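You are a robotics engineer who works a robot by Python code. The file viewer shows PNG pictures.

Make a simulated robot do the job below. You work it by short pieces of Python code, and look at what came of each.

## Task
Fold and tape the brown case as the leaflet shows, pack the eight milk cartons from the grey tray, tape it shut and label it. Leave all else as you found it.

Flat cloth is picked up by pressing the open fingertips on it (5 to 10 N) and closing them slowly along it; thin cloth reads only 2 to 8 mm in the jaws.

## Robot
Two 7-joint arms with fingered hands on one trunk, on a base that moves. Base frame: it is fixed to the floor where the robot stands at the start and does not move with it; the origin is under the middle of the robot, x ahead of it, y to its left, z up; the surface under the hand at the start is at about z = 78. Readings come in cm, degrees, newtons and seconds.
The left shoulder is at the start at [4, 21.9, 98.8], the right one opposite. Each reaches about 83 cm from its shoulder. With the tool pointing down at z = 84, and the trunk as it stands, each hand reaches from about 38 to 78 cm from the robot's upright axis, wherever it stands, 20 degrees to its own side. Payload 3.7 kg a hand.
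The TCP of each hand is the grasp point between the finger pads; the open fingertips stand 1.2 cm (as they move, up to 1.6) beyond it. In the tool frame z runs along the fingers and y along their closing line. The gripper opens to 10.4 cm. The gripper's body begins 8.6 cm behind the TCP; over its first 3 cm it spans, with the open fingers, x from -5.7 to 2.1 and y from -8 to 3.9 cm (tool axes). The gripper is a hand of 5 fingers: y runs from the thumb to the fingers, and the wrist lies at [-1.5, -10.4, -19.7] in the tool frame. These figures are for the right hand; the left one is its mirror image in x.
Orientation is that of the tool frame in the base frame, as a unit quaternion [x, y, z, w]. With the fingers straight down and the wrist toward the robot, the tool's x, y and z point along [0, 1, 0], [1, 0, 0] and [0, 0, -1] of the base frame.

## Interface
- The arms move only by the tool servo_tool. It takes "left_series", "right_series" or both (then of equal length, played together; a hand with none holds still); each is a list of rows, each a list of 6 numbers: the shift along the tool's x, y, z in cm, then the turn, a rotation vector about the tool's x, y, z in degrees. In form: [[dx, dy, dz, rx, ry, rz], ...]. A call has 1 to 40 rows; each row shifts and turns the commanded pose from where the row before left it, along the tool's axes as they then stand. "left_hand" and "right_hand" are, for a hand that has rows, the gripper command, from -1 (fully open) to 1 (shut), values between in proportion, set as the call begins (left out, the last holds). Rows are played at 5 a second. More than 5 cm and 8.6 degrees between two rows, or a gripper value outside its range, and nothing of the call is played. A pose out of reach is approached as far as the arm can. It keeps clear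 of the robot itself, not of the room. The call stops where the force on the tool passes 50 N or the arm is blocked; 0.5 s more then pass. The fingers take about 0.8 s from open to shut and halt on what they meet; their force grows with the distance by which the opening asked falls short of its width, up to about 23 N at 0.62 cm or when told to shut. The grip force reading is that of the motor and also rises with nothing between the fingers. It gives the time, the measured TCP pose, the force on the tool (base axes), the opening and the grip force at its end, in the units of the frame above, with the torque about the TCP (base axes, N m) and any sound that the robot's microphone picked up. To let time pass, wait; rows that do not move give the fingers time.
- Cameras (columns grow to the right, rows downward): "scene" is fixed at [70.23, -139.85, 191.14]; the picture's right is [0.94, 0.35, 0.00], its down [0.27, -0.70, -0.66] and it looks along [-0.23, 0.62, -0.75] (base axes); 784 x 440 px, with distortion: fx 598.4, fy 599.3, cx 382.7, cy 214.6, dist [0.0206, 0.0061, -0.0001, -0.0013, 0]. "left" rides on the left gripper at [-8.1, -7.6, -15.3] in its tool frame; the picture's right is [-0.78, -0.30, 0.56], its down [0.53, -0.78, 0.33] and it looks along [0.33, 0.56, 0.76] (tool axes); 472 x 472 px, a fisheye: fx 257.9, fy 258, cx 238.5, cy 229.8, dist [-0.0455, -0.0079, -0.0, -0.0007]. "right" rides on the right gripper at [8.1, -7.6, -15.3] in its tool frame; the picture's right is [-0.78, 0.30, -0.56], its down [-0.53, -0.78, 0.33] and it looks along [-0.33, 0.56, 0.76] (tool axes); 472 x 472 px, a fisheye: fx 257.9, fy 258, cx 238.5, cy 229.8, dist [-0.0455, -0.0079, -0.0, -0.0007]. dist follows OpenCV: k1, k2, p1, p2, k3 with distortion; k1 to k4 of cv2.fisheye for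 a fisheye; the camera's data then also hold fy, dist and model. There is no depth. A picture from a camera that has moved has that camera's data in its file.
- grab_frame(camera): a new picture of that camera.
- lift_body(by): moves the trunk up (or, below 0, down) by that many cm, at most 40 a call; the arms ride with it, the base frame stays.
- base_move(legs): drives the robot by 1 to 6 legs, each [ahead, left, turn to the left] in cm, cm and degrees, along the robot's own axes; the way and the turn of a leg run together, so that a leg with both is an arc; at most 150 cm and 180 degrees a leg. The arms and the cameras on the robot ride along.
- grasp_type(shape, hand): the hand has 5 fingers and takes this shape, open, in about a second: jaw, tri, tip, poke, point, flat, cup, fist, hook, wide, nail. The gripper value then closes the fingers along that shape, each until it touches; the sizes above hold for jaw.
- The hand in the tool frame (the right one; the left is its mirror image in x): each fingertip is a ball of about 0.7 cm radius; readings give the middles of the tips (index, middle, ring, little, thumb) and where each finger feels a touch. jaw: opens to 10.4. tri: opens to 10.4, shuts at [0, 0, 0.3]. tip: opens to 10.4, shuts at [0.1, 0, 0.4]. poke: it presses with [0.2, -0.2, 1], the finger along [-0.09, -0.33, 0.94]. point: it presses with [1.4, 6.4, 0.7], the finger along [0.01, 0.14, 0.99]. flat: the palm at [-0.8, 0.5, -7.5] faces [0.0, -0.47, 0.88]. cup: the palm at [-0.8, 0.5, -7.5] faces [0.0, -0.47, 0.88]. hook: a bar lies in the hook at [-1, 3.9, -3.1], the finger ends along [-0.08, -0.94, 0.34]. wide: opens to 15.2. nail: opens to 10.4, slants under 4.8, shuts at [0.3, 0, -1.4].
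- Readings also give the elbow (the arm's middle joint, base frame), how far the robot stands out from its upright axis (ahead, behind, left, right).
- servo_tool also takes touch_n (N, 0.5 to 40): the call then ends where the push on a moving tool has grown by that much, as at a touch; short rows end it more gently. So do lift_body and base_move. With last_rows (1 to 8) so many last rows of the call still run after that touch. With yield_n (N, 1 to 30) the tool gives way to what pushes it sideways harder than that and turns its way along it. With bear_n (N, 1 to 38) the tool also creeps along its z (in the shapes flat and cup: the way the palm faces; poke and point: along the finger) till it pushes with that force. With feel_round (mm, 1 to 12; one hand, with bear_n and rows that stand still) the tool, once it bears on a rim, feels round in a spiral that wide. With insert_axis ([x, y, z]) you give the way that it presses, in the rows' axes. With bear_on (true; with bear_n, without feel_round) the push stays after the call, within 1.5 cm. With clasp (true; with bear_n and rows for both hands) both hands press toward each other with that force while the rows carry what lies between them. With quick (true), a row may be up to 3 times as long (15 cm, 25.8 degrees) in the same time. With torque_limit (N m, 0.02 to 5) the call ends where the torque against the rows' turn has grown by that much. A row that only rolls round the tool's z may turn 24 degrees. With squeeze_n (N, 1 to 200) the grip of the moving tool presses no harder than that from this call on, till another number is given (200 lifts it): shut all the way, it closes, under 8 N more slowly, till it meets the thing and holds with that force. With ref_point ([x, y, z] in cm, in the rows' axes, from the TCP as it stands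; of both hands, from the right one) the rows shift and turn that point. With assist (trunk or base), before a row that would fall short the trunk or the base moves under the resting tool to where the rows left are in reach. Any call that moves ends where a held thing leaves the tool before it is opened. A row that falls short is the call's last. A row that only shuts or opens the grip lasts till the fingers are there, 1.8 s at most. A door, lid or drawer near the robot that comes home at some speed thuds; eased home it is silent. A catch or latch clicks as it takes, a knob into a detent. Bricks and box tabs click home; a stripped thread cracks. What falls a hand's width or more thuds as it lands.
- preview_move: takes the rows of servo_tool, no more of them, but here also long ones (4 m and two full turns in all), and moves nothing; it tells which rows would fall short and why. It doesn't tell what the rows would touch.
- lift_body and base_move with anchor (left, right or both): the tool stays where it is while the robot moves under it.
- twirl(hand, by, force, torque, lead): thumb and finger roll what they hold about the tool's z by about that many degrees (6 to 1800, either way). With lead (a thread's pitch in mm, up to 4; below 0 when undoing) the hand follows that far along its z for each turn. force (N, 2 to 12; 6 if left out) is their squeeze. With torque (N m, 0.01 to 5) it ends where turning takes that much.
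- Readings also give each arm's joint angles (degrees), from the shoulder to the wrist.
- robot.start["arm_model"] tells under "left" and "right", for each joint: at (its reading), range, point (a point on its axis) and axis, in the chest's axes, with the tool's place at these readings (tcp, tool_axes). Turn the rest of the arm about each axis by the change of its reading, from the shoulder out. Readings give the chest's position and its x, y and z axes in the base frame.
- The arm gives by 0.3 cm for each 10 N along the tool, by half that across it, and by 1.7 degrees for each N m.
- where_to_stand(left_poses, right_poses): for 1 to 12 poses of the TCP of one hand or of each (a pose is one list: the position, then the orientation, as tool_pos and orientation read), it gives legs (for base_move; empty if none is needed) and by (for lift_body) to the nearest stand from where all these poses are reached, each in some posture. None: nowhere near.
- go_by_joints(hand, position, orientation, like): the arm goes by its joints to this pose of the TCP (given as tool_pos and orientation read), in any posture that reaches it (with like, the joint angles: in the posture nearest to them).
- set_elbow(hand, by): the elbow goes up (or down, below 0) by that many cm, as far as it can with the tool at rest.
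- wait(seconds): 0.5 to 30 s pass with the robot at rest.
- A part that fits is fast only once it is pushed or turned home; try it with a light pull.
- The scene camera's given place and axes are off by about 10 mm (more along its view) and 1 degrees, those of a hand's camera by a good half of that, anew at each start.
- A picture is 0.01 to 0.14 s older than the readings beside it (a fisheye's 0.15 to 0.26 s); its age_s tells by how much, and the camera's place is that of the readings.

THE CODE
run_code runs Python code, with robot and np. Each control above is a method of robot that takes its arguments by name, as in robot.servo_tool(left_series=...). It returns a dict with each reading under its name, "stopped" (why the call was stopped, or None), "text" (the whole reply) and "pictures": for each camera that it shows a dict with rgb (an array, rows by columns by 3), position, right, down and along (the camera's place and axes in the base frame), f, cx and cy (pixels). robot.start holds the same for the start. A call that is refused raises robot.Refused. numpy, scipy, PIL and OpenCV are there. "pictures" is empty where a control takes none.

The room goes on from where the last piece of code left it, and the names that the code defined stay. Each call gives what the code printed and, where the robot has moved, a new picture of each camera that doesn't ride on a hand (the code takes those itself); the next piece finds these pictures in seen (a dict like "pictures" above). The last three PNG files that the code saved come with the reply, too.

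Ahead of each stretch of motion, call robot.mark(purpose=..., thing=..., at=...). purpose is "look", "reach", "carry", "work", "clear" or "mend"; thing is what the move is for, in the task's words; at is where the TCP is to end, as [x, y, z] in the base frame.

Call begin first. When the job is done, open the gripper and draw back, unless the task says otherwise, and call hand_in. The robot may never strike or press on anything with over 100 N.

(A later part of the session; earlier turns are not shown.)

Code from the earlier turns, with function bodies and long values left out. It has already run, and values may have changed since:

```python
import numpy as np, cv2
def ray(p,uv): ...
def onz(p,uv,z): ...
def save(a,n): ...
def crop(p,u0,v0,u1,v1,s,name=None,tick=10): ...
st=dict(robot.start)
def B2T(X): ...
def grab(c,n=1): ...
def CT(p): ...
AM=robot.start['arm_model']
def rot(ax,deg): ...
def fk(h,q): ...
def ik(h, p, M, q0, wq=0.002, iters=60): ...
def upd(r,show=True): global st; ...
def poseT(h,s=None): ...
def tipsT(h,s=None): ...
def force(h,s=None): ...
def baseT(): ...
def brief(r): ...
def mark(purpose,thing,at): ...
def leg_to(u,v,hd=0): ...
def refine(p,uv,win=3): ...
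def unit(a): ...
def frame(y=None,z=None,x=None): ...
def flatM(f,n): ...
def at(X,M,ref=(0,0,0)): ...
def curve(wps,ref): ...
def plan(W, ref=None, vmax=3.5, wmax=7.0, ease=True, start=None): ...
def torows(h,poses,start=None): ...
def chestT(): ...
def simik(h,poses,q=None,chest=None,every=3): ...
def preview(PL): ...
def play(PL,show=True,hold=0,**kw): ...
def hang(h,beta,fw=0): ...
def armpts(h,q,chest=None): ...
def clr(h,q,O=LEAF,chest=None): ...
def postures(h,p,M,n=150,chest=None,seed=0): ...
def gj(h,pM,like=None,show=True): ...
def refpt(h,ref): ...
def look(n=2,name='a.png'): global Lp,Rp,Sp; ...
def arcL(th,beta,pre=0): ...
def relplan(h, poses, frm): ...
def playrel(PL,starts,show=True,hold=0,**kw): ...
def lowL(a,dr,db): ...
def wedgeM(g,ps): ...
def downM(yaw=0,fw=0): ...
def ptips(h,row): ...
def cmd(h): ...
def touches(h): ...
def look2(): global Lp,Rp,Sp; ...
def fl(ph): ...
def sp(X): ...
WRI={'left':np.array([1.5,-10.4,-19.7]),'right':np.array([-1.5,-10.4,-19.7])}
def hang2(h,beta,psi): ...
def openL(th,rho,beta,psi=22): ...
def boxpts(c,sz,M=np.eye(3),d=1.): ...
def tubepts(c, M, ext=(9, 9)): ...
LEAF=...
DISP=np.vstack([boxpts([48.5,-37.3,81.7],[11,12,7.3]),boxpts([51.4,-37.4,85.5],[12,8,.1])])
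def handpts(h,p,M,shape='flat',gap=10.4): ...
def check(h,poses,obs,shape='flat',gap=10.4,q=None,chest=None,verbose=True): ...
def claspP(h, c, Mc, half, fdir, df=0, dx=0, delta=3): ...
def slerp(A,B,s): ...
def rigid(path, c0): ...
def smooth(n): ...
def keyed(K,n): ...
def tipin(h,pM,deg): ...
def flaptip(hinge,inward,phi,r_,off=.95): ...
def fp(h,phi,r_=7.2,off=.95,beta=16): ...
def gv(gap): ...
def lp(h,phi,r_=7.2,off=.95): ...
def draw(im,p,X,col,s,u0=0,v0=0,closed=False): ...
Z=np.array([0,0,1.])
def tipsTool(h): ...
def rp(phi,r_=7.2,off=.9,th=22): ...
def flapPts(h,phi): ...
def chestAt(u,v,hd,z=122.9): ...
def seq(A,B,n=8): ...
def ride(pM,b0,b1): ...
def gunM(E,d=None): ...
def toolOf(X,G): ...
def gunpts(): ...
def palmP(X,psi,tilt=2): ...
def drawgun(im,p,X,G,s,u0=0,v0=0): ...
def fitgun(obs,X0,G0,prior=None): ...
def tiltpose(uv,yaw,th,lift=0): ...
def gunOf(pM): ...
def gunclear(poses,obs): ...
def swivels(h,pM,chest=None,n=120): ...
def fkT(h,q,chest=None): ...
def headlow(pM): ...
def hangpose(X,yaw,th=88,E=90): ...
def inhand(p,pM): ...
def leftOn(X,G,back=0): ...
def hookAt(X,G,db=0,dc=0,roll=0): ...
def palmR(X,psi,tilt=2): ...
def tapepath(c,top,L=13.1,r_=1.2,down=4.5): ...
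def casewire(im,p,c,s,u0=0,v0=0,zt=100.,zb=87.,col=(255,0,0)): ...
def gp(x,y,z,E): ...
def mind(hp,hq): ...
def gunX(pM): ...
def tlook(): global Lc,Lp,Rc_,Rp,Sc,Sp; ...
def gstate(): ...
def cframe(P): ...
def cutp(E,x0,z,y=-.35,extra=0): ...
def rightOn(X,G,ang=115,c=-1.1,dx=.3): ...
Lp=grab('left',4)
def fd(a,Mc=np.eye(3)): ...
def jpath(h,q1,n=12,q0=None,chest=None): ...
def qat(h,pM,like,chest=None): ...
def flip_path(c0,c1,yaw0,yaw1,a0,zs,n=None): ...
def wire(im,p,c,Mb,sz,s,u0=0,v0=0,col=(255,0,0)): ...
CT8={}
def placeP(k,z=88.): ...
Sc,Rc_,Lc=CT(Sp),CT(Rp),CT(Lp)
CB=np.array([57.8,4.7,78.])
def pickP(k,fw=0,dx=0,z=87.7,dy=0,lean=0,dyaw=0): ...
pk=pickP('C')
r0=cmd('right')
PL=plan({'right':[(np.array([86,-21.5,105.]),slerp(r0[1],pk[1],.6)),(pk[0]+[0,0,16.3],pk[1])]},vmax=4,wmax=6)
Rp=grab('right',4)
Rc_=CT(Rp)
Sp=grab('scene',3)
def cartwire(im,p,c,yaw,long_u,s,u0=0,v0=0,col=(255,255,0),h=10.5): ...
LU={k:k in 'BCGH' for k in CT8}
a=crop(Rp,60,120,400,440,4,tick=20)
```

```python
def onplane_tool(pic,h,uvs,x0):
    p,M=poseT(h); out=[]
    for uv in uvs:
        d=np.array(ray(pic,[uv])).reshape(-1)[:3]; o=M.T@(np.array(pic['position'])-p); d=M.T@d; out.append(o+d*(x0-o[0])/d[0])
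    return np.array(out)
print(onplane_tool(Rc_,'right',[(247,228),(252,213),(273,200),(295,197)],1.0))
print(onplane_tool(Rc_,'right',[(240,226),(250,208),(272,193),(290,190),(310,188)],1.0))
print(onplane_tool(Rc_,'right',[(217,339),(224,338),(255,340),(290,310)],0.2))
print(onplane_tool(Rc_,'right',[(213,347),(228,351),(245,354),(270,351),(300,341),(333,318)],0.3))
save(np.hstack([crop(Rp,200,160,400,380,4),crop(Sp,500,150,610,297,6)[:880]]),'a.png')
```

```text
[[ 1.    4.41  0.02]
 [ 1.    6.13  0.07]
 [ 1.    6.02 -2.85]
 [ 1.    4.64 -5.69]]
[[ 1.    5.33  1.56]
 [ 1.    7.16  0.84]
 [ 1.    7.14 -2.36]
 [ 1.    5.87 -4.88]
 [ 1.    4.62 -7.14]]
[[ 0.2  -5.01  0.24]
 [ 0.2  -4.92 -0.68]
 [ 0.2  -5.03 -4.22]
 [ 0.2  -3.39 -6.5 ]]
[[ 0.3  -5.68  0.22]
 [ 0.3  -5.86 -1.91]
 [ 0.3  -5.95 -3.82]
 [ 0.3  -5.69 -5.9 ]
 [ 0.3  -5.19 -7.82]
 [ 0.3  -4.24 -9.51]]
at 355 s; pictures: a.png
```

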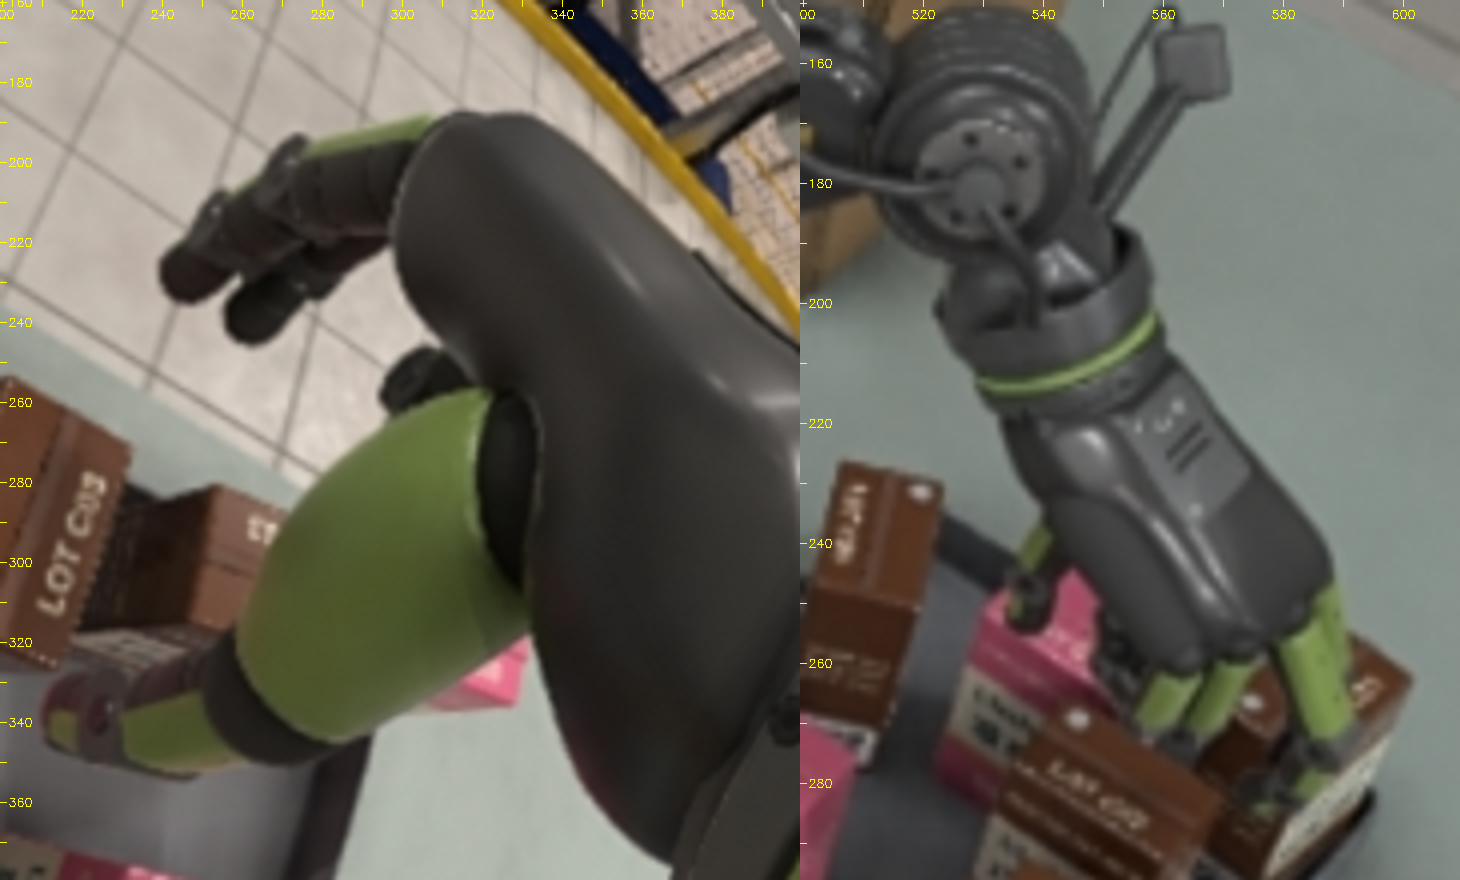

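```python
def placeP(x,y,yaw,fw=0,dx=0,lean=0,z=88.):
    return (np.r_[CB[:2]+[x,y],z]+rot(Z,yaw)@np.array([0,dx,0]),rot(Z,yaw)@rot([-1,0,0],lean)@downM(0,fw))
def bestm(h,pM,ch,seeds):
    c,C=ch; rg=np.array(AM[h]['range']); best=(-99,None)
    for q0 in seeds:
        q,e,pts=ik(h,C.T@(pM[0]-c),C.T@pM[1],np.array(q0,float),iters=40)
        m=np.minimum(q-rg[:,0],rg[:,1]-q).min()
        if e<.1 and m>best[0]: best=(m,q.round().astype(int))
    return best
SE=[[90,60,-90,100,70,-70,70],[110,50,-115,110,80,-70,90],[130,50,-125,110,90,-70,90],[70,70,-70,110,60,-80,70],[120,70,-115,120,80,-70,90]]
PS={'pB':pickP('B'),'pH':pickP('H',lean=12),'nR':placeP(-2.5,-5.2,0,lean=12),'nRu':placeP(-2.5,-1,0,lean=12,z=110),'nL':placeP(-2.5,-.9,0),'nLu':placeP(-2.5,-.9,0,z=110),'fR':placeP(6.2,-5.2,0,lean=12),'fRu':placeP(6.2,-1,0,lean=12,z=110)}
for hd,vs_,zs in((65,-28,122.5),(45,-22,122.5),(35,-20,120),(35,-14,120),(30,-20,116),(25,-20,112)):
    Q=rot(Z,hd); c=np.array([7.8+.55*Q[0,0],0,zs]); c[1]=vs_-(Q@np.array([3.96,-21.72,0]))[1]; sh=c+Q@np.array([3.96,-21.72,0])
    print(hd,sh,{k:(int(bestm('right',v,(c,Q),SE)[0]),round(float(np.linalg.norm(v[0]+v[1]@WRI['right']-sh)),1)) for k,v in PS.items()})
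```

```text
65 [ 29.39 -28.   122.5 ] {'pB': (58, 54.8), 'pH': (42, 49.6), 'nR': (16, 37.0), 'nRu': (11, 38.3), 'nL': (19, 37.1), 'nLu': (13, 34.8), 'fR': (22, 41.4), 'fRu': (13, 42.6)}
45 [ 26.35 -22.   122.5 ] {'pB': (46, 57.3), 'pH': (59, 53.7), 'nR': (16, 33.9), 'nRu': (17, 34.6), 'nL': (20, 34.0), 'nLu': (18, 31.4), 'fR': (24, 39.3), 'fRu': (19, 39.9)}
35 [ 23.95 -20.   120.  ] {'pB': (36, 59.0), 'pH': (53, 55.8), 'nR': (18, 32.9), 'nRu': (21, 35.0), 'nL': (21, 33.0), 'nLu': (19, 32.1), 'fR': (25, 39.0), 'fRu': (22, 40.8)}
35 [ 23.95 -14.   120.  ] {'pB': (32, 59.4), 'pH': (43, 57.8), 'nR': (13, 29.2), 'nRu': (16, 30.7), 'nL': (13, 29.3), 'nLu': (11, 28.3), 'fR': (27, 36.0), 'fRu': (20, 37.2)}
30 [ 22.57 -20.   116.  ] {'pB': (31, 59.7), 'pH': (51, 56.3), 'nR': (20, 32.5), 'nRu': (25, 37.1), 'nL': (20, 32.6), 'nLu': (24, 34.4), 'fR': (23, 39.0), 'fRu': (22, 42.9)}
25 [ 21.07 -20.   112.  ] {'pB': (19, 60.7), 'pH': (46, 57.3), 'nR': (21, 32.8), 'nRu': (25, 39.6), 'nL': (21, 32.9), 'nLu': (28, 37.1), 'fR': (23, 39.6), 'fRu': (25, 45.4)}
at 355 s; pictures: none, as the robot has not moved
```

```python
def sag(h): return poseT(h)[0]-cmd(h)[0]
pk=pickP('C'); s_=sag('right'); print(s_)
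mark('reach','milk carton',pk[0])
PL=plan({'right':[(pk[0]-s_*[1,1,0]+[0,0,3],pk[1]),(pk[0]-s_*[1,1,0],pk[1])]},vmax=2.2)
r=play(PL)
if not r['stopped'] and np.linalg.norm(force('right'))<3:
    upd(robot.servo_tool(right_series=[[0.]*6],right_hand=1,squeeze_n=14))
    print(tipsTool('right'))
    Rp=grab('right',4); Rc_=CT(Rp)
    a=crop(Rp,140,140,400,400,4,tick=20); cartwire(a,Rc_,CT8['C'][0],CT8['C'][1],True,4,140,140); save(a,'a.png')
```

```text
[ 0.11 -0.1  -0.06]
t 356.9 stopped: None
  left p [18.67 27.78 98.02] y [-0.12  0.23 -0.97] z [ 0.91 -0.37 -0.2 ] F [ 0.76 -0.01 -0.4 ] T [0.03 0.05 0.  ] gap 9.6 gf 0.1 q [ 68  52 -60  98 104 -70 127] el [-24.  18. 105.]
  right p [ 96.16 -24.35  87.72] y [ 1.   -0.01 -0.  ] z [-0. -0. -1.] F [ 0.12 -0.28 -0.4 ] T [-0.03  0.02 -0.01] gap 7.75 gf 0.1 q [ 78  89 -88  54  73 -50  41] el [ 60. -39. 112.]
  | right joints allow a turn about the tool's z of: [50.0, -40.0]
  | stops so far: 1
t 359.2 stopped: None
  left p [18.74 27.71 97.88] y [-0.12  0.23 -0.97] z [ 0.91 -0.37 -0.2 ] F [-0.48 -0.42 -0.5 ] T [ 0.01  0.02 -0.02] gap 9.6 gf 0.1 q [ 68  52 -60  98 104 -70 127] el [-24.  18. 105.]
  right p [ 96.21 -24.32  87.58] y [ 1.   -0.01 -0.  ] z [-0.  0. -1.] F [ 0.49 -0.66 -0.3 ] T [-0.02  0.03 -0.02] gap 5.71 gf 13.8 q [ 78  89 -88  54  73 -51  41] el [ 60. -39. 112.]
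  | left_mean force: [0.14, 0.05, 0.02]
  | right_mean force: [0.32, -0.04, -0.17]
  | right_touch: [[0.83, 3.33, 0.38], [-0.86, 3.29, 0.41], -, -, [-0.02, -3.02, 0.32]]
  | right joints allow a turn about the tool's z of: [50.0, -40.0]
  | stops so far: 1
[[ 0.85  3.67  0.45]
 [-0.9   3.66  0.44]
 [-2.55 -0.59 -6.36]
 [-3.71 -0.61 -7.01]
 [-0.06 -3.42  0.31]]
at 359 s; pictures: scene, a.png
```

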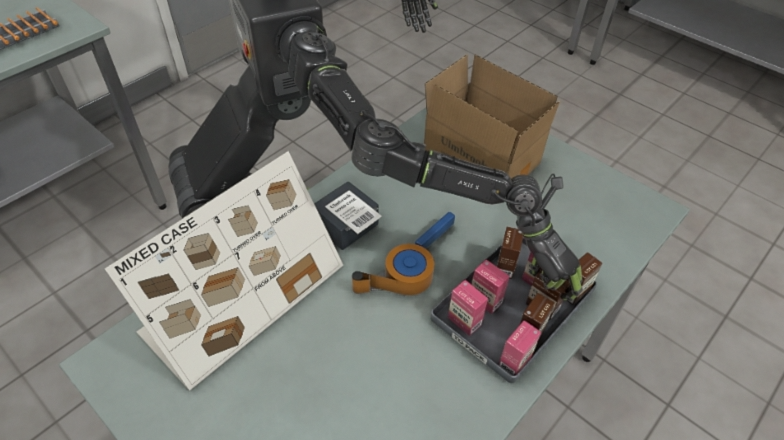

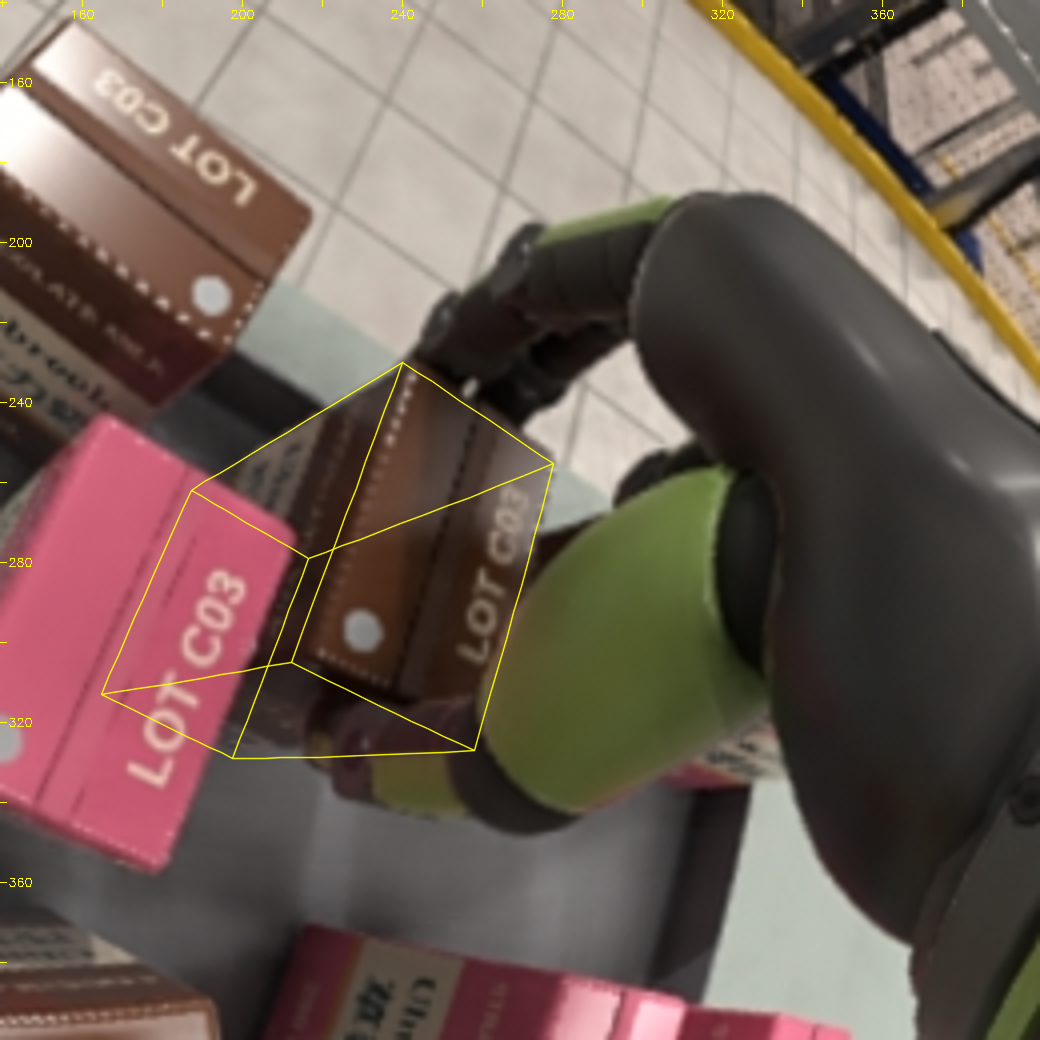

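```python
print(onplane_tool(Rc_,'right',[(250,220),(271,205),(247,213),(269,196)],.9))
CASEP=boxpts([57.8,4.7,89.1],[26.2,18.4,22.2]); 
def carryW(dest,zin=104.,lift=11.5):
    p0,M0=cmd('right'); p1,M1=dest; top_=112.5
    L=lambda s,z,k: (np.r_[p0[:2]+(p1[:2]-p0[:2])*s,z],slerp(M0,M1,k))
    return [L(0,p0[2]+3,0),L(.02,p0[2]+lift,0.01),L(.22,108.5,.25),L(.5,top_,.55),L(.82,top_,.9),L(.98,110.8,1),L(1,107.5,1),L(1,zin,1)]
dest=placeP(-9.8,1.9,90)
PL=plan({'right':carryW(dest)},vmax=4.2,wmax=6.5)
check('right',PL['right'],{'leaf':LEAF,'disp':DISP},shape='jaw',gap=6)
r=robot.preview_move(right_series=torows('right',PL['right'])); print(r['text'][:80])
if r['text'].startswith('every'):
    mark('carry','milk carton',placeP(-10.3,1.9,90)[0])
    play(PL)
    Rp=grab('right',4); Rc_=CT(Rp); Sp=grab('scene',4); Sc=CT(Sp)
    a=crop(Rp,0,0,472,472,2,tick=20); wire(a,Rc_,[57.8,4.7,84.85],np.eye(3),(25.5,17.8,12.5),2)
    save(np.hstack([a,crop(Sp,390,0,590,236,4)]),'a.png')
```

```text
[[ 0.9   5.5  -0.05]
 [ 0.9   5.74 -2.79]
 [ 0.9   6.89  1.05]
 [ 0.9   7.23 -2.04]]
right n 22 ik err 0.0 margin 21 q [ 93  70 -70 122  86 -76  29] el [ 61. -29. 114.] {}
every row is in reach
right fingertips at the last pose, as now bent (base frame
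t 364.0 stopped: None
  left p [18.72 27.73 97.88] y [-0.12  0.23 -0.97] z [ 0.91 -0.37 -0.2 ] F [-0.28 -0.12  0.3 ] T [ 0.03  0.03 -0.01] gap 9.6 gf 0.1 q [ 68  52 -60  98 104 -70 127] el [-24.  18. 105.]
  right p [ 48.21   6.69 103.78] y [0. 1. 0.] z [ 0.  0. -1.] F [-0.42 -0.29 -2.8 ] T [-0.03 -0.03 -0.04] gap 5.65 gf 13.6 q [ 94  70 -71 122  86 -76  29] el [ 61. -29. 114.]
  | right_touch: [[0.88, 3.31, 0.42], [-0.92, 3.29, 0.4], -, -, [0.05, -3.01, 0.42]]
  | right joints allow a turn about the tool's z of: [160.0, -190.0]
  | stops so far: 1
at 364 s; pictures: scene, a.png
```

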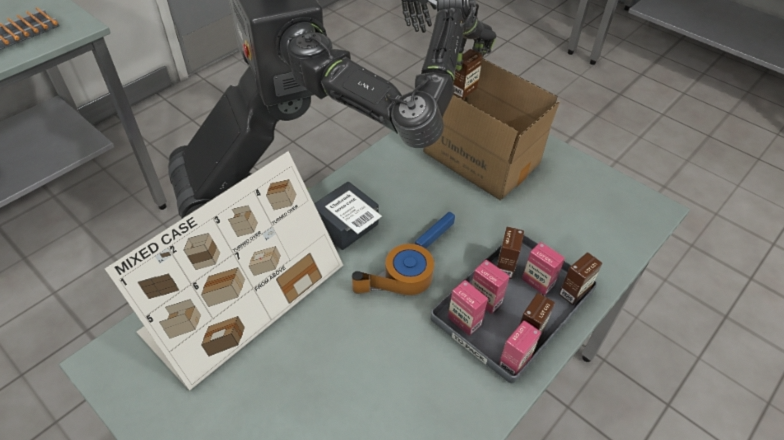

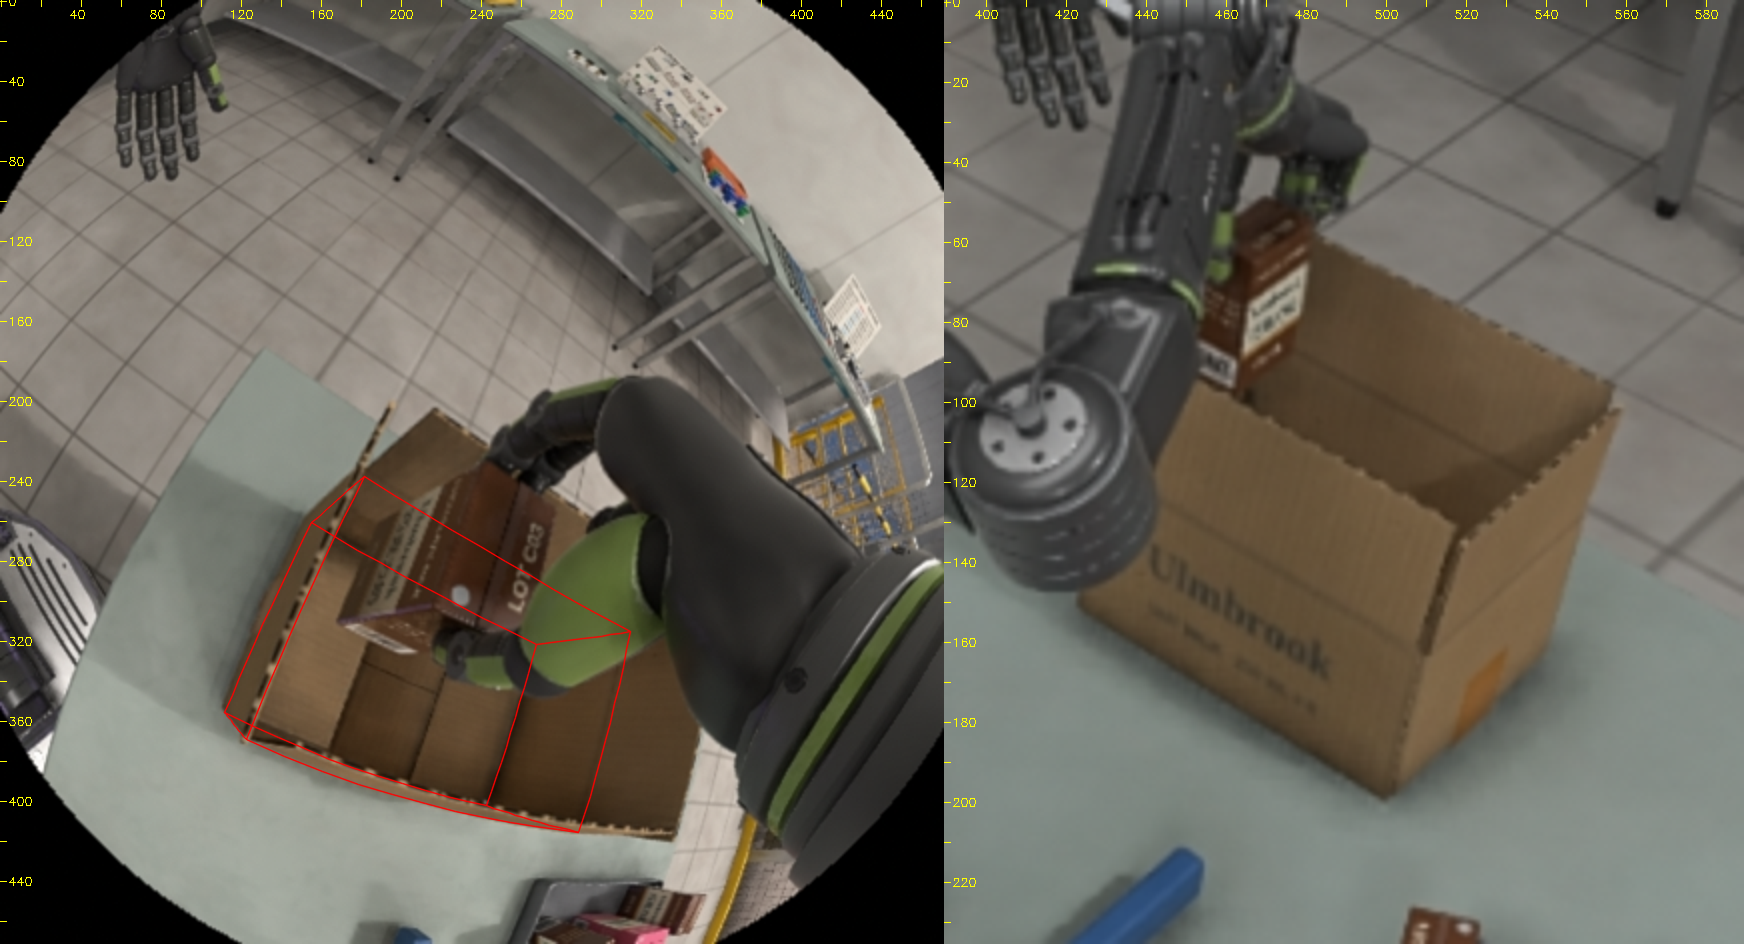

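```python
p,M=poseT('right')
a=crop(Rp,100,190,370,430,5); wire(a,Rc_,[57.8,4.7,84.85],np.eye(3),(25.5,17.8,12.5),5,100,190)
cartwire(a,Rc_,p+M@np.array([0,.14,-1.2]),0,False,5,100,190); save(a,'a.png')
print(onz(Rc_,[(182,328),(167,380),(221,345),(206,390),(251,370),(244,400),(200,338)],78.6))
print(onz(Rc_,[(195,202),(121,370),(217,204),(128,366),(337,417)],100.1))
```

```text
[[54.01  5.35 78.6 ]
 [54.84 -4.22 78.6 ]
 [62.02  5.38 78.6 ]
 [62.2  -3.66 78.6 ]
 [70.04  2.76 78.6 ]
 [70.7  -3.67 78.6 ]
 [57.71  5.05 78.6 ]]
[[ 42.95  12.82 100.1 ]
 [ 43.28  -3.39 100.1 ]
 [ 44.98  14.11 100.1 ]
 [ 43.66  -2.84 100.1 ]
 [ 70.38  -3.09 100.1 ]]
at 364 s; pictures: a.png
```

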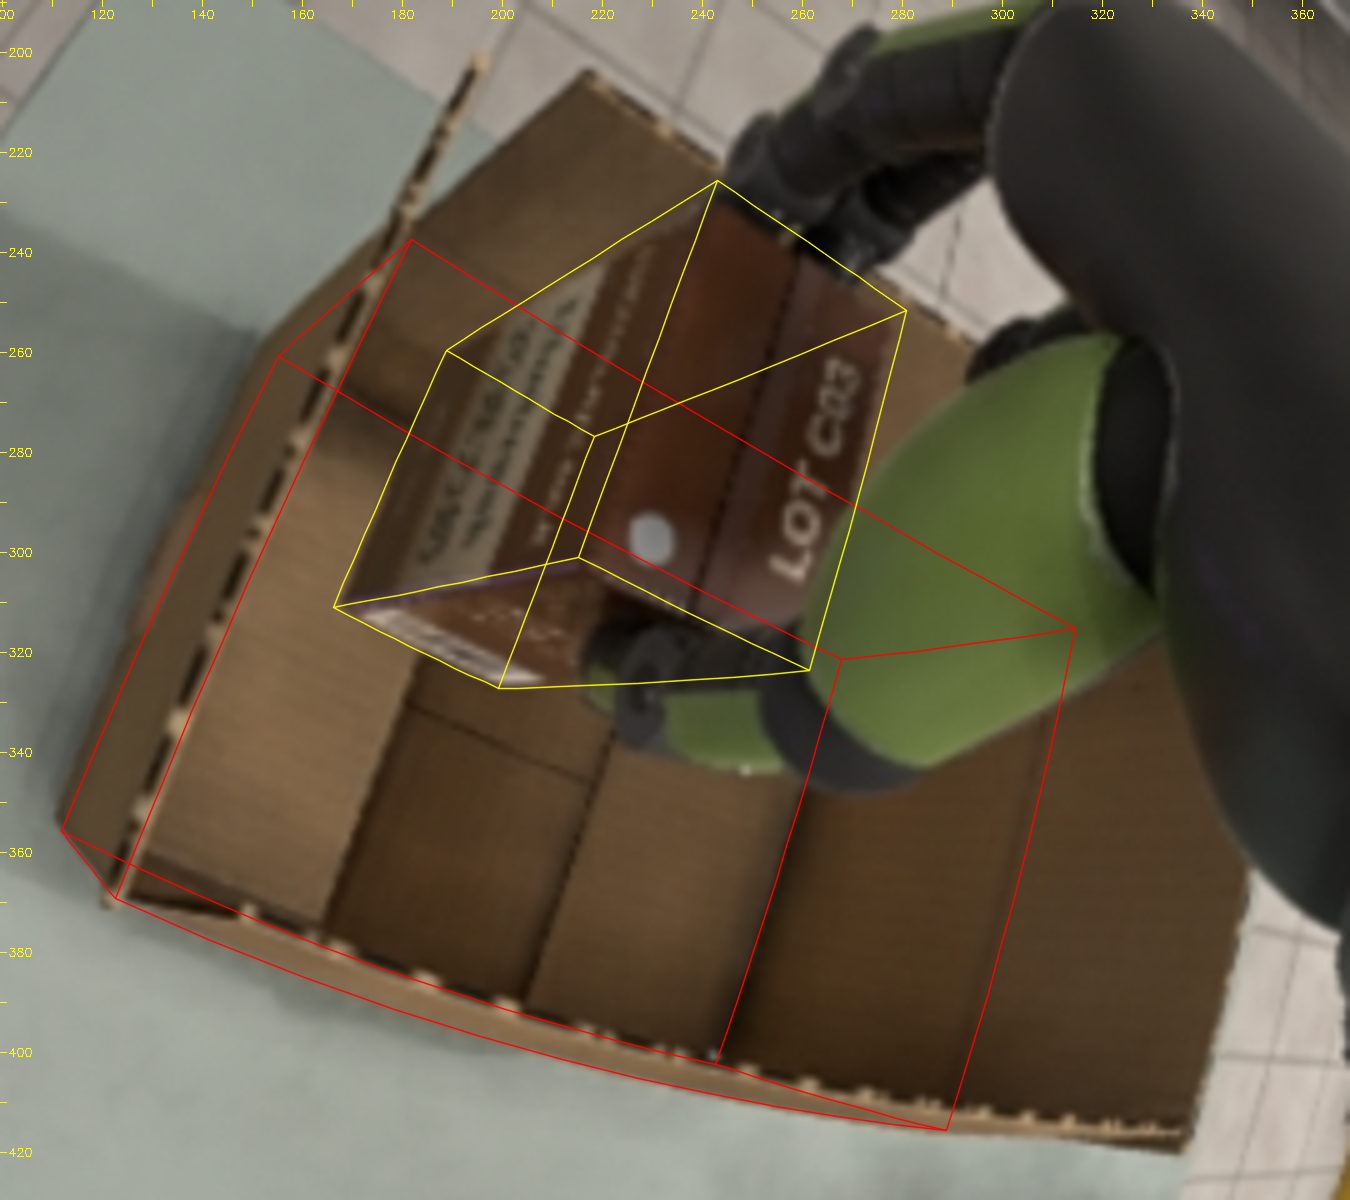

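```python
def lowerTo(dest,off=(0,0),z0=88.75,down=1.4,tn=2.0):
    s_=sag('right')*[1,1,0]; p1,M1=dest; X=lambda o,z:(np.r_[p1[:2]+np.array(o),z]-s_,M1)
    W=[X(off,(cmd('right')[0][2]+z0)/2+1),X(off,z0+2.2),X(np.array(off)*.3,z0+.5),X((0,0),z0)]
    r=play(plan({'right':W},vmax=2.6),show=False)
    print('F',force('right'),r['stopped'],poseT('right')[0])
    if r['stopped'] or force('right')[2]>0: brief(r); return None
    return play({'right':[X((0,0),z0-down*s) for s in np.linspace(0,1,5)[1:]]},touch_n=tn)
r=lowerTo(placeP(-10.45,1.85,90),off=(.5,0))
Rp=grab('right',3); Rc_=CT(Rp); save(crop(Rp,0,0,472,472,2,tick=20),'a.png')
```

```text
F [ 0.19 -1.22 -3.4 ] None [47.04  6.5  88.82]
t 368.0 stopped: stopped in row 4 (right hand): the force on the tool changed by as much as was asked; the commanded pose now lies on the row's line, as far along as the tool got
  left p [18.69 27.74 97.86] y [-0.12  0.23 -0.97] z [ 0.91 -0.37 -0.2 ] F [0.24 0.21 0.  ] T [0.02 0.02 0.03] gap 9.6 gf 0.1 q [ 68  52 -60  98 104 -70 127] el [-24.  18. 105.]
  right p [47.23  6.5  87.95] y [0. 1. 0.] z [ 0.  0. -1.] F [-0.66 -0.49 -1.2 ] T [-0.03  0.02 -0.02] gap 5.68 gf 13.9 q [ 77  73 -84 127  62 -55  37] el [ 61. -30. 110.]
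  | right_touch: [[0.87, 3.31, 0.43], [-0.91, 3.31, 0.44], -, -, [0.09, -2.96, 0.27]]
  | right joints allow a turn about the tool's z of: [130.0, -200.0]
  | stops so far: 1
  | stopped in row 4 (right hand): the force on the tool changed by as much as was asked; the commanded pose now lies on the row's line, as far along as the tool got
at 368 s; pictures: scene, a.png
```

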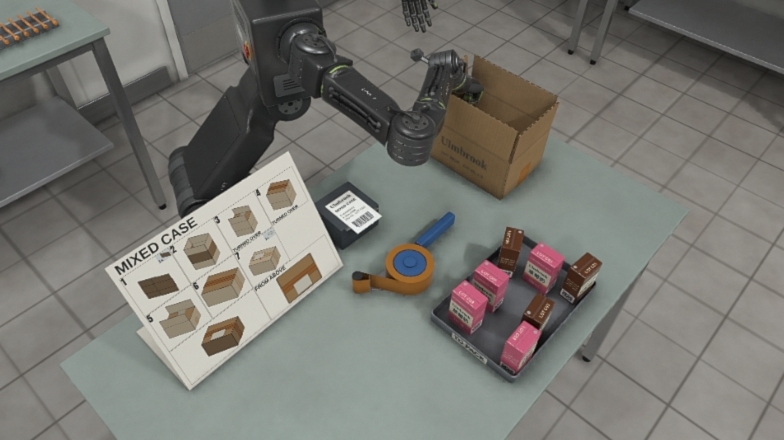

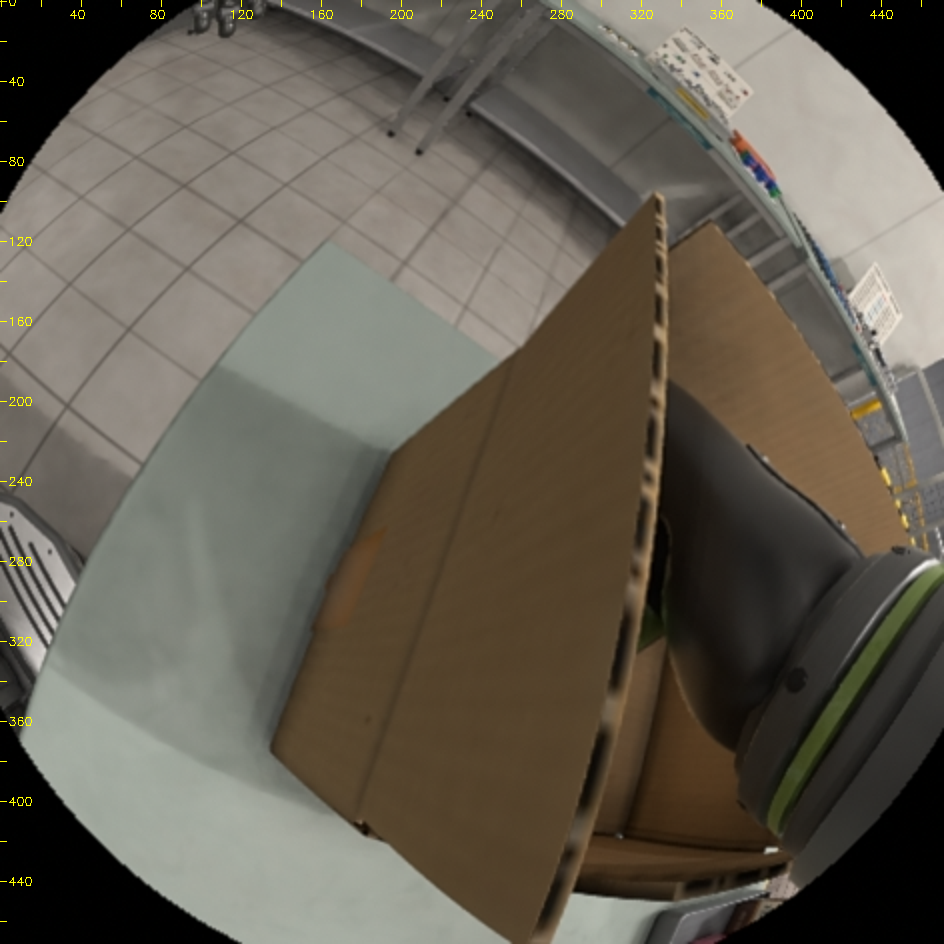

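```python
def backW(pk,zup=103.5):
    p0,M0=cmd('right'); p1,M1=pk
    L=lambda s,z,k: (np.r_[p0[:2]+(p1[:2]-p0[:2])*s,z],slerp(M0,M1,k))
    return [L(0,p0[2]+3,0),L(.0,97,0),L(.03,zup-1,0.01),L(.2,zup+3,.15),L(.5,zup+2,.55),L(.8,100,.9),L(.97,94.5,1),L(1,91,1),L(1,p1[2],1)]
def fetch(k,pk,gap=7.0,W=None):
    PL=plan({'right':W or backW(pk)},vmax=4.2,wmax=6.5); PL['right']=[cmd('right')]*2+PL['right']
    r=robot.preview_move(right_series=torows('right',PL['right']))
    if not r['text'].startswith('every'): print(r['text']); return False
    out=PL['right']; n=next(i for i,(p,M) in enumerate(out) if p[2]>101)
    mark('reach','milk carton',pk[0])
    r=play(PL,right_hand=gv(gap),show=False); e=poseT('right')[0]-pk[0]; print('at pick, err',e,'F',force('right'),r['stopped'])
    if r['stopped'] or np.linalg.norm(force('right'))>2.5 or np.abs(e).max()>.6: brief(r); return False
    r=upd(robot.servo_tool(right_series=[[0.]*6],right_hand=1,squeeze_n=14),False)
    print('gap',st['right_finger_gap'],'gf',st['right_grip_force'],'touch',r.get('right_touch'),'q',np.round(st['right_joint angles']),'el',B2T(st['right_elbow']))
    return True
def inhandpic(k,lu,dx=0,name='a.png'):
    global Rp,Rc_
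    Rp=grab('right',4); Rc_=CT(Rp)
    a=crop(Rp,140,140,400,400,4,tick=20); cartwire(a,Rc_,CT8[k][0],CT8[k][1],lu,4,140,140); save(a,name)
ok=fetch('A',pickP('A',fw=5,dx=.1))
inhandpic('A',False)
```

```text
at pick, err [ 0.21 -0.23 -0.07] F [-0.29  0.42 -0.2 ] None
gap 3.41 gf 14.1 touch [[0.89, 1.92, 0.41], [-0.93, 1.85, 0.27], None, None, [0.04, -2.21, 0.31]] q [ 74.  72. -77.  38.  59. -53.  49.] el [ 61.36 -29.96 109.33]
at 377 s; pictures: scene, a.png
```

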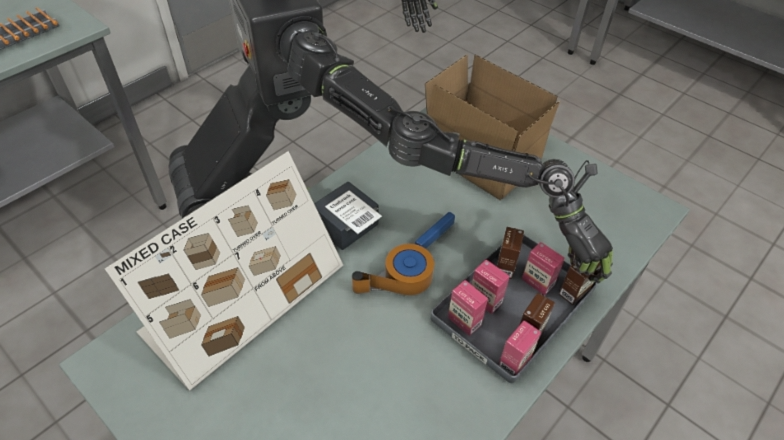

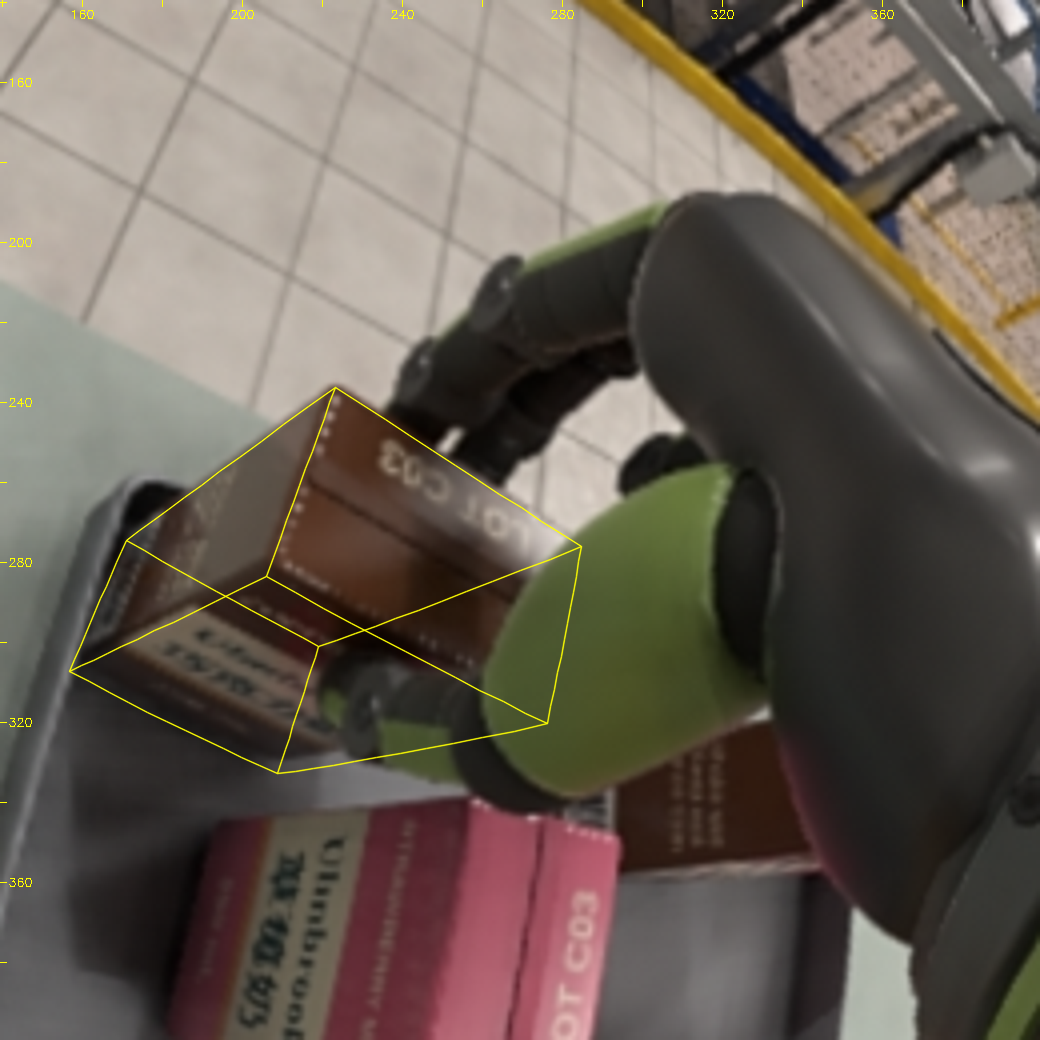

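```python
print(onplane_tool(Rc_,'right',[(244,232),(263,213)],.9))
def held(k):
    p,M=poseT('right'); c,yaw=CT8[k]; return M.T@(c-p),M.T@rot(Z,yaw)
def carry(dest,zin=101.5,W=None):
    PL=plan({'right':W or carryW(dest,zin)},vmax=4.2,wmax=6.5)
    r=robot.preview_move(right_series=torows('right',PL['right']))
    if not r['text'].startswith('every'): print(r['text']); return False
    mark('carry','milk carton',dest[0]); r=play(PL,show=False)
    print(r['stopped'],poseT('right')[0],'F',force('right'),r.get('right_touch'),np.round(st['right_joint angles']),B2T(st['right_elbow'])); return not r['stopped']
PLACED=[(np.array([47.23,6.64,89.15]),False)]
def casepic(HD,lu,name='a.png',box=(70,150,370,430),s=4):
    global Rp,Rc_
    Rp=grab('right',4); Rc_=CT(Rp); p,M=poseT('right')
    a=crop(Rp,*box,s); wire(a,Rc_,[CB[0],CB[1],84.85],np.eye(3),(25.5,17.8,12.5),s,*box[:2])
    Mb=M@HD[1]; c=p+M@HD[0]; wire(a,Rc_,c-Mb[:,2]*5.25,Mb,(6.3,4,10.5) if lu else (4,6.3,10.5),s,*box[:2],(255,255,0))
    for c_,l_ in PLACED: cartwire(a,Rc_,c_,0,l_,s,*box[:2],(0,255,255))
    save(a,name); print('carton top at',c)
HD=held('A'); print(HD)
carry(placeP(-4.5,2.75,90,fw=5))
casepic(HD,False)
```

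```text
[[ 0.9   4.58  0.95]
 [ 0.9   5.63 -1.3 ]]
(array([ 0.04, -0.11, -1.01]), array([[-0.  ,  1.  ,  0.  ],
       [ 1.  ,  0.  ,  0.08],
       [ 0.08,  0.  , -1.  ]]))
None [ 53.21   7.57 101.46] F [ 0.35 -0.07 -2.6 ] [[0.91, 1.79, 0.42], [-0.99, 1.79, 0.4], None, None, [-0.01, -2.18, 0.27]] [ 86.  77. -70. 117.  84. -65.  19.] [ 61.04 -32.36 112.6 ]
carton top at [ 53.17   7.37 102.46]
at 383 s; pictures: scene, a.png
```

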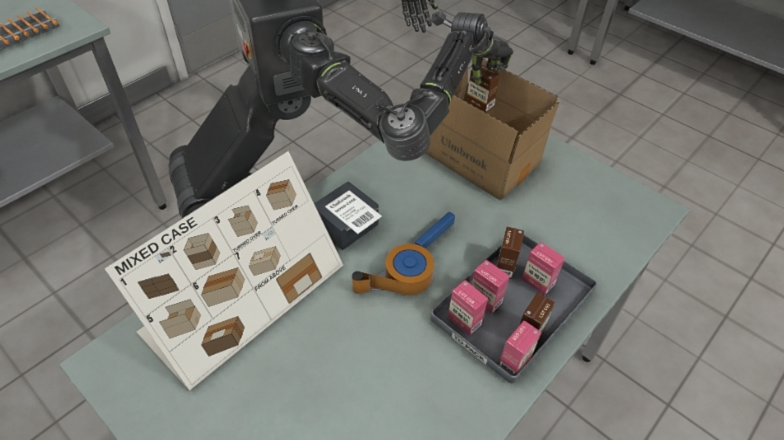

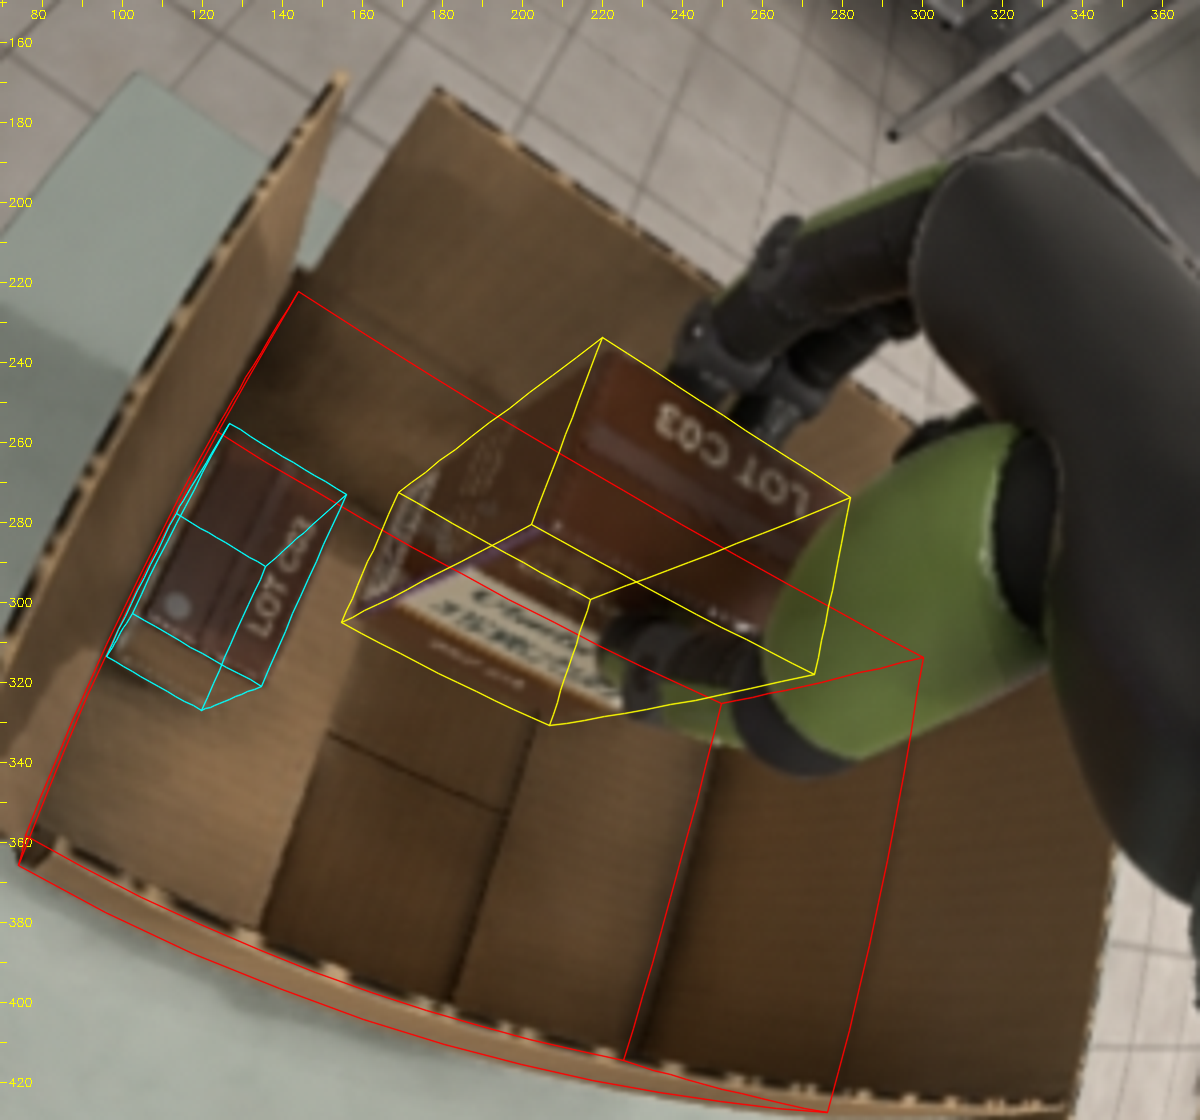

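```python
def lowerTo(dest,off=(0,0),z0=88.7,down=1.5,tn=2.0):
    p1,M1=dest; X=lambda o,z:(np.r_[p1[:2]+np.array(o),z],M1)
    W=[X(off,(cmd('right')[0][2]+z0)/2+1),X(off,z0+2.2),X(np.array(off)*.3,z0+.5),X((0,0),z0)]
    r=play(plan({'right':W},vmax=2.6),show=False)
    print('F',force('right'),r['stopped'],poseT('right')[0])
    if r['stopped'] or force('right')[2]>0: brief(r); return False
    r=play({'right':[X((0,0),z0-down*s) for s in np.linspace(0,1,5)[1:]]},touch_n=tn,show=False)
    p,M=poseT('right'); print('set',p,'F',force('right'),bool(r['stopped']),'carton top',p+M@HD[0]); return bool(r['stopped']) and p[2]<88.5
if lowerTo(placeP(-5.15,2.85,90,fw=5),off=(.6,0)):
    p,M=poseT('right'); PLACED.append((p+M@HD[0],True))
    ok=fetch('E',pickP('E',fw=5,dx=.1),gap=5.2)
    inhandpic('E',False)
```

```text
F [ 0.74  0.31 -2.2 ] None [52.75  7.55 88.77]
set [52.51  7.55 88.03] F [-0.71 -0.62 -2.  ] True carton top [52.47  7.35 89.03]
at pick, err [ 0.24  0.01 -0.12] F [0.72 0.09 0.2 ] None
gap 3.33 gf 14.3 touch [[0.93, 1.79, 0.34], [-0.9, 1.84, 0.39], None, None, [-0.03, -2.15, 0.31]] q [  83.   94. -104.   34.  105.  -37.    4.] el [ 58.37 -41.43 111.52]
at 394 s; pictures: scene, a.png
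```

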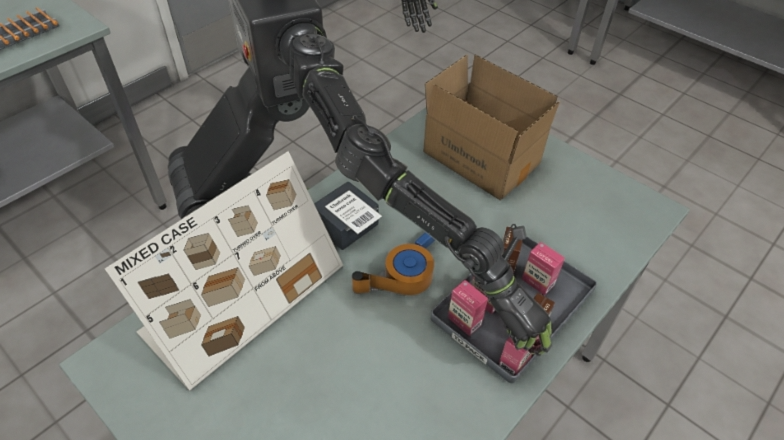

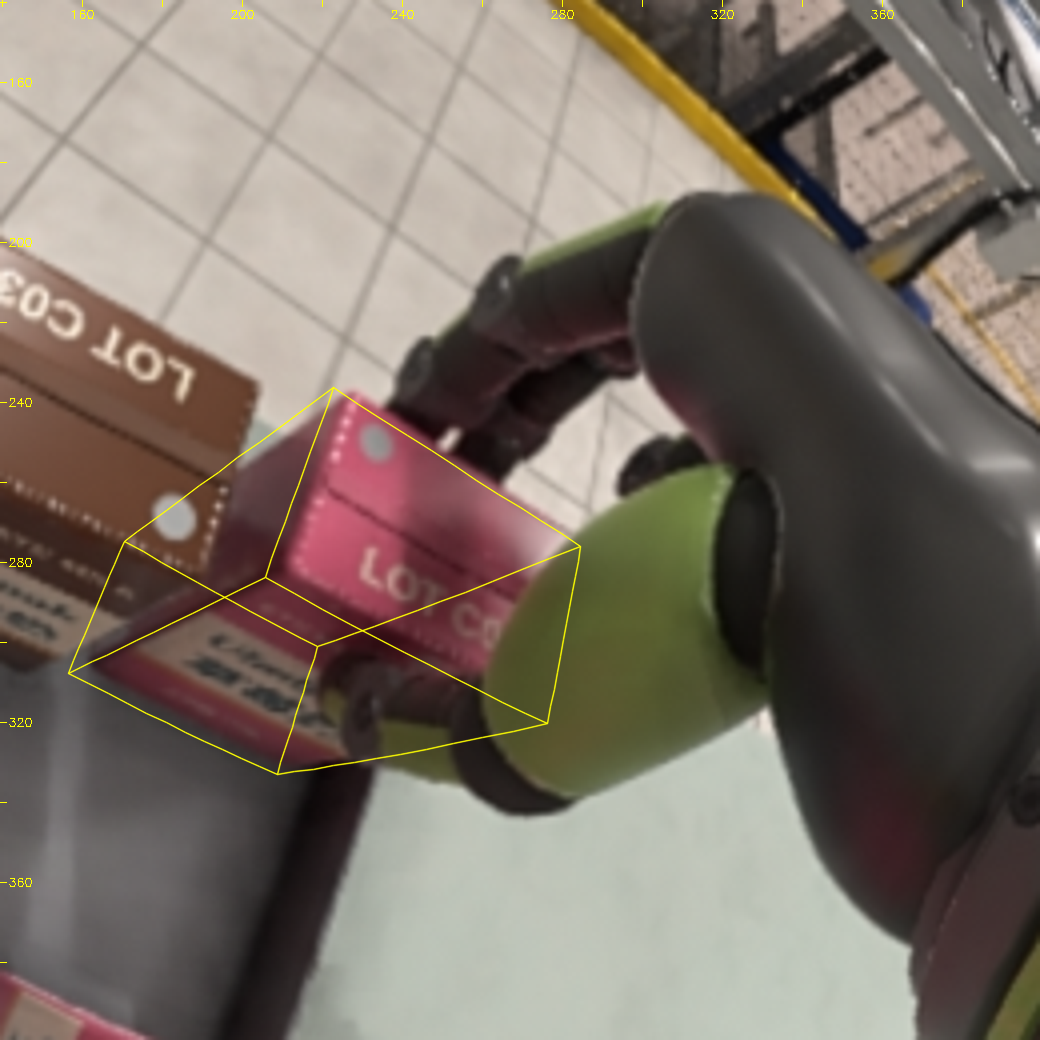

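```python
HD=held('E'); HD=(HD[0]+[-.3,0,0],HD[1])
carry(placeP(1.7,2.95,90,fw=5))
casepic(HD,False,box=(30,100,370,430))
```

```text
None [ 59.67   7.66 101.32] F [ 0.09  0.04 -3.6 ] [[0.82, 1.75, 0.37], [-0.91, 1.85, 0.36], None, None, [0.07, -2.19, 0.3]] [ 80.  78. -64. 106.  89. -64.   5.] [ 60.8  -32.69 112.3 ]
carton top at [ 60.07   7.42 102.56]
at 400 s; pictures: scene, a.png
```

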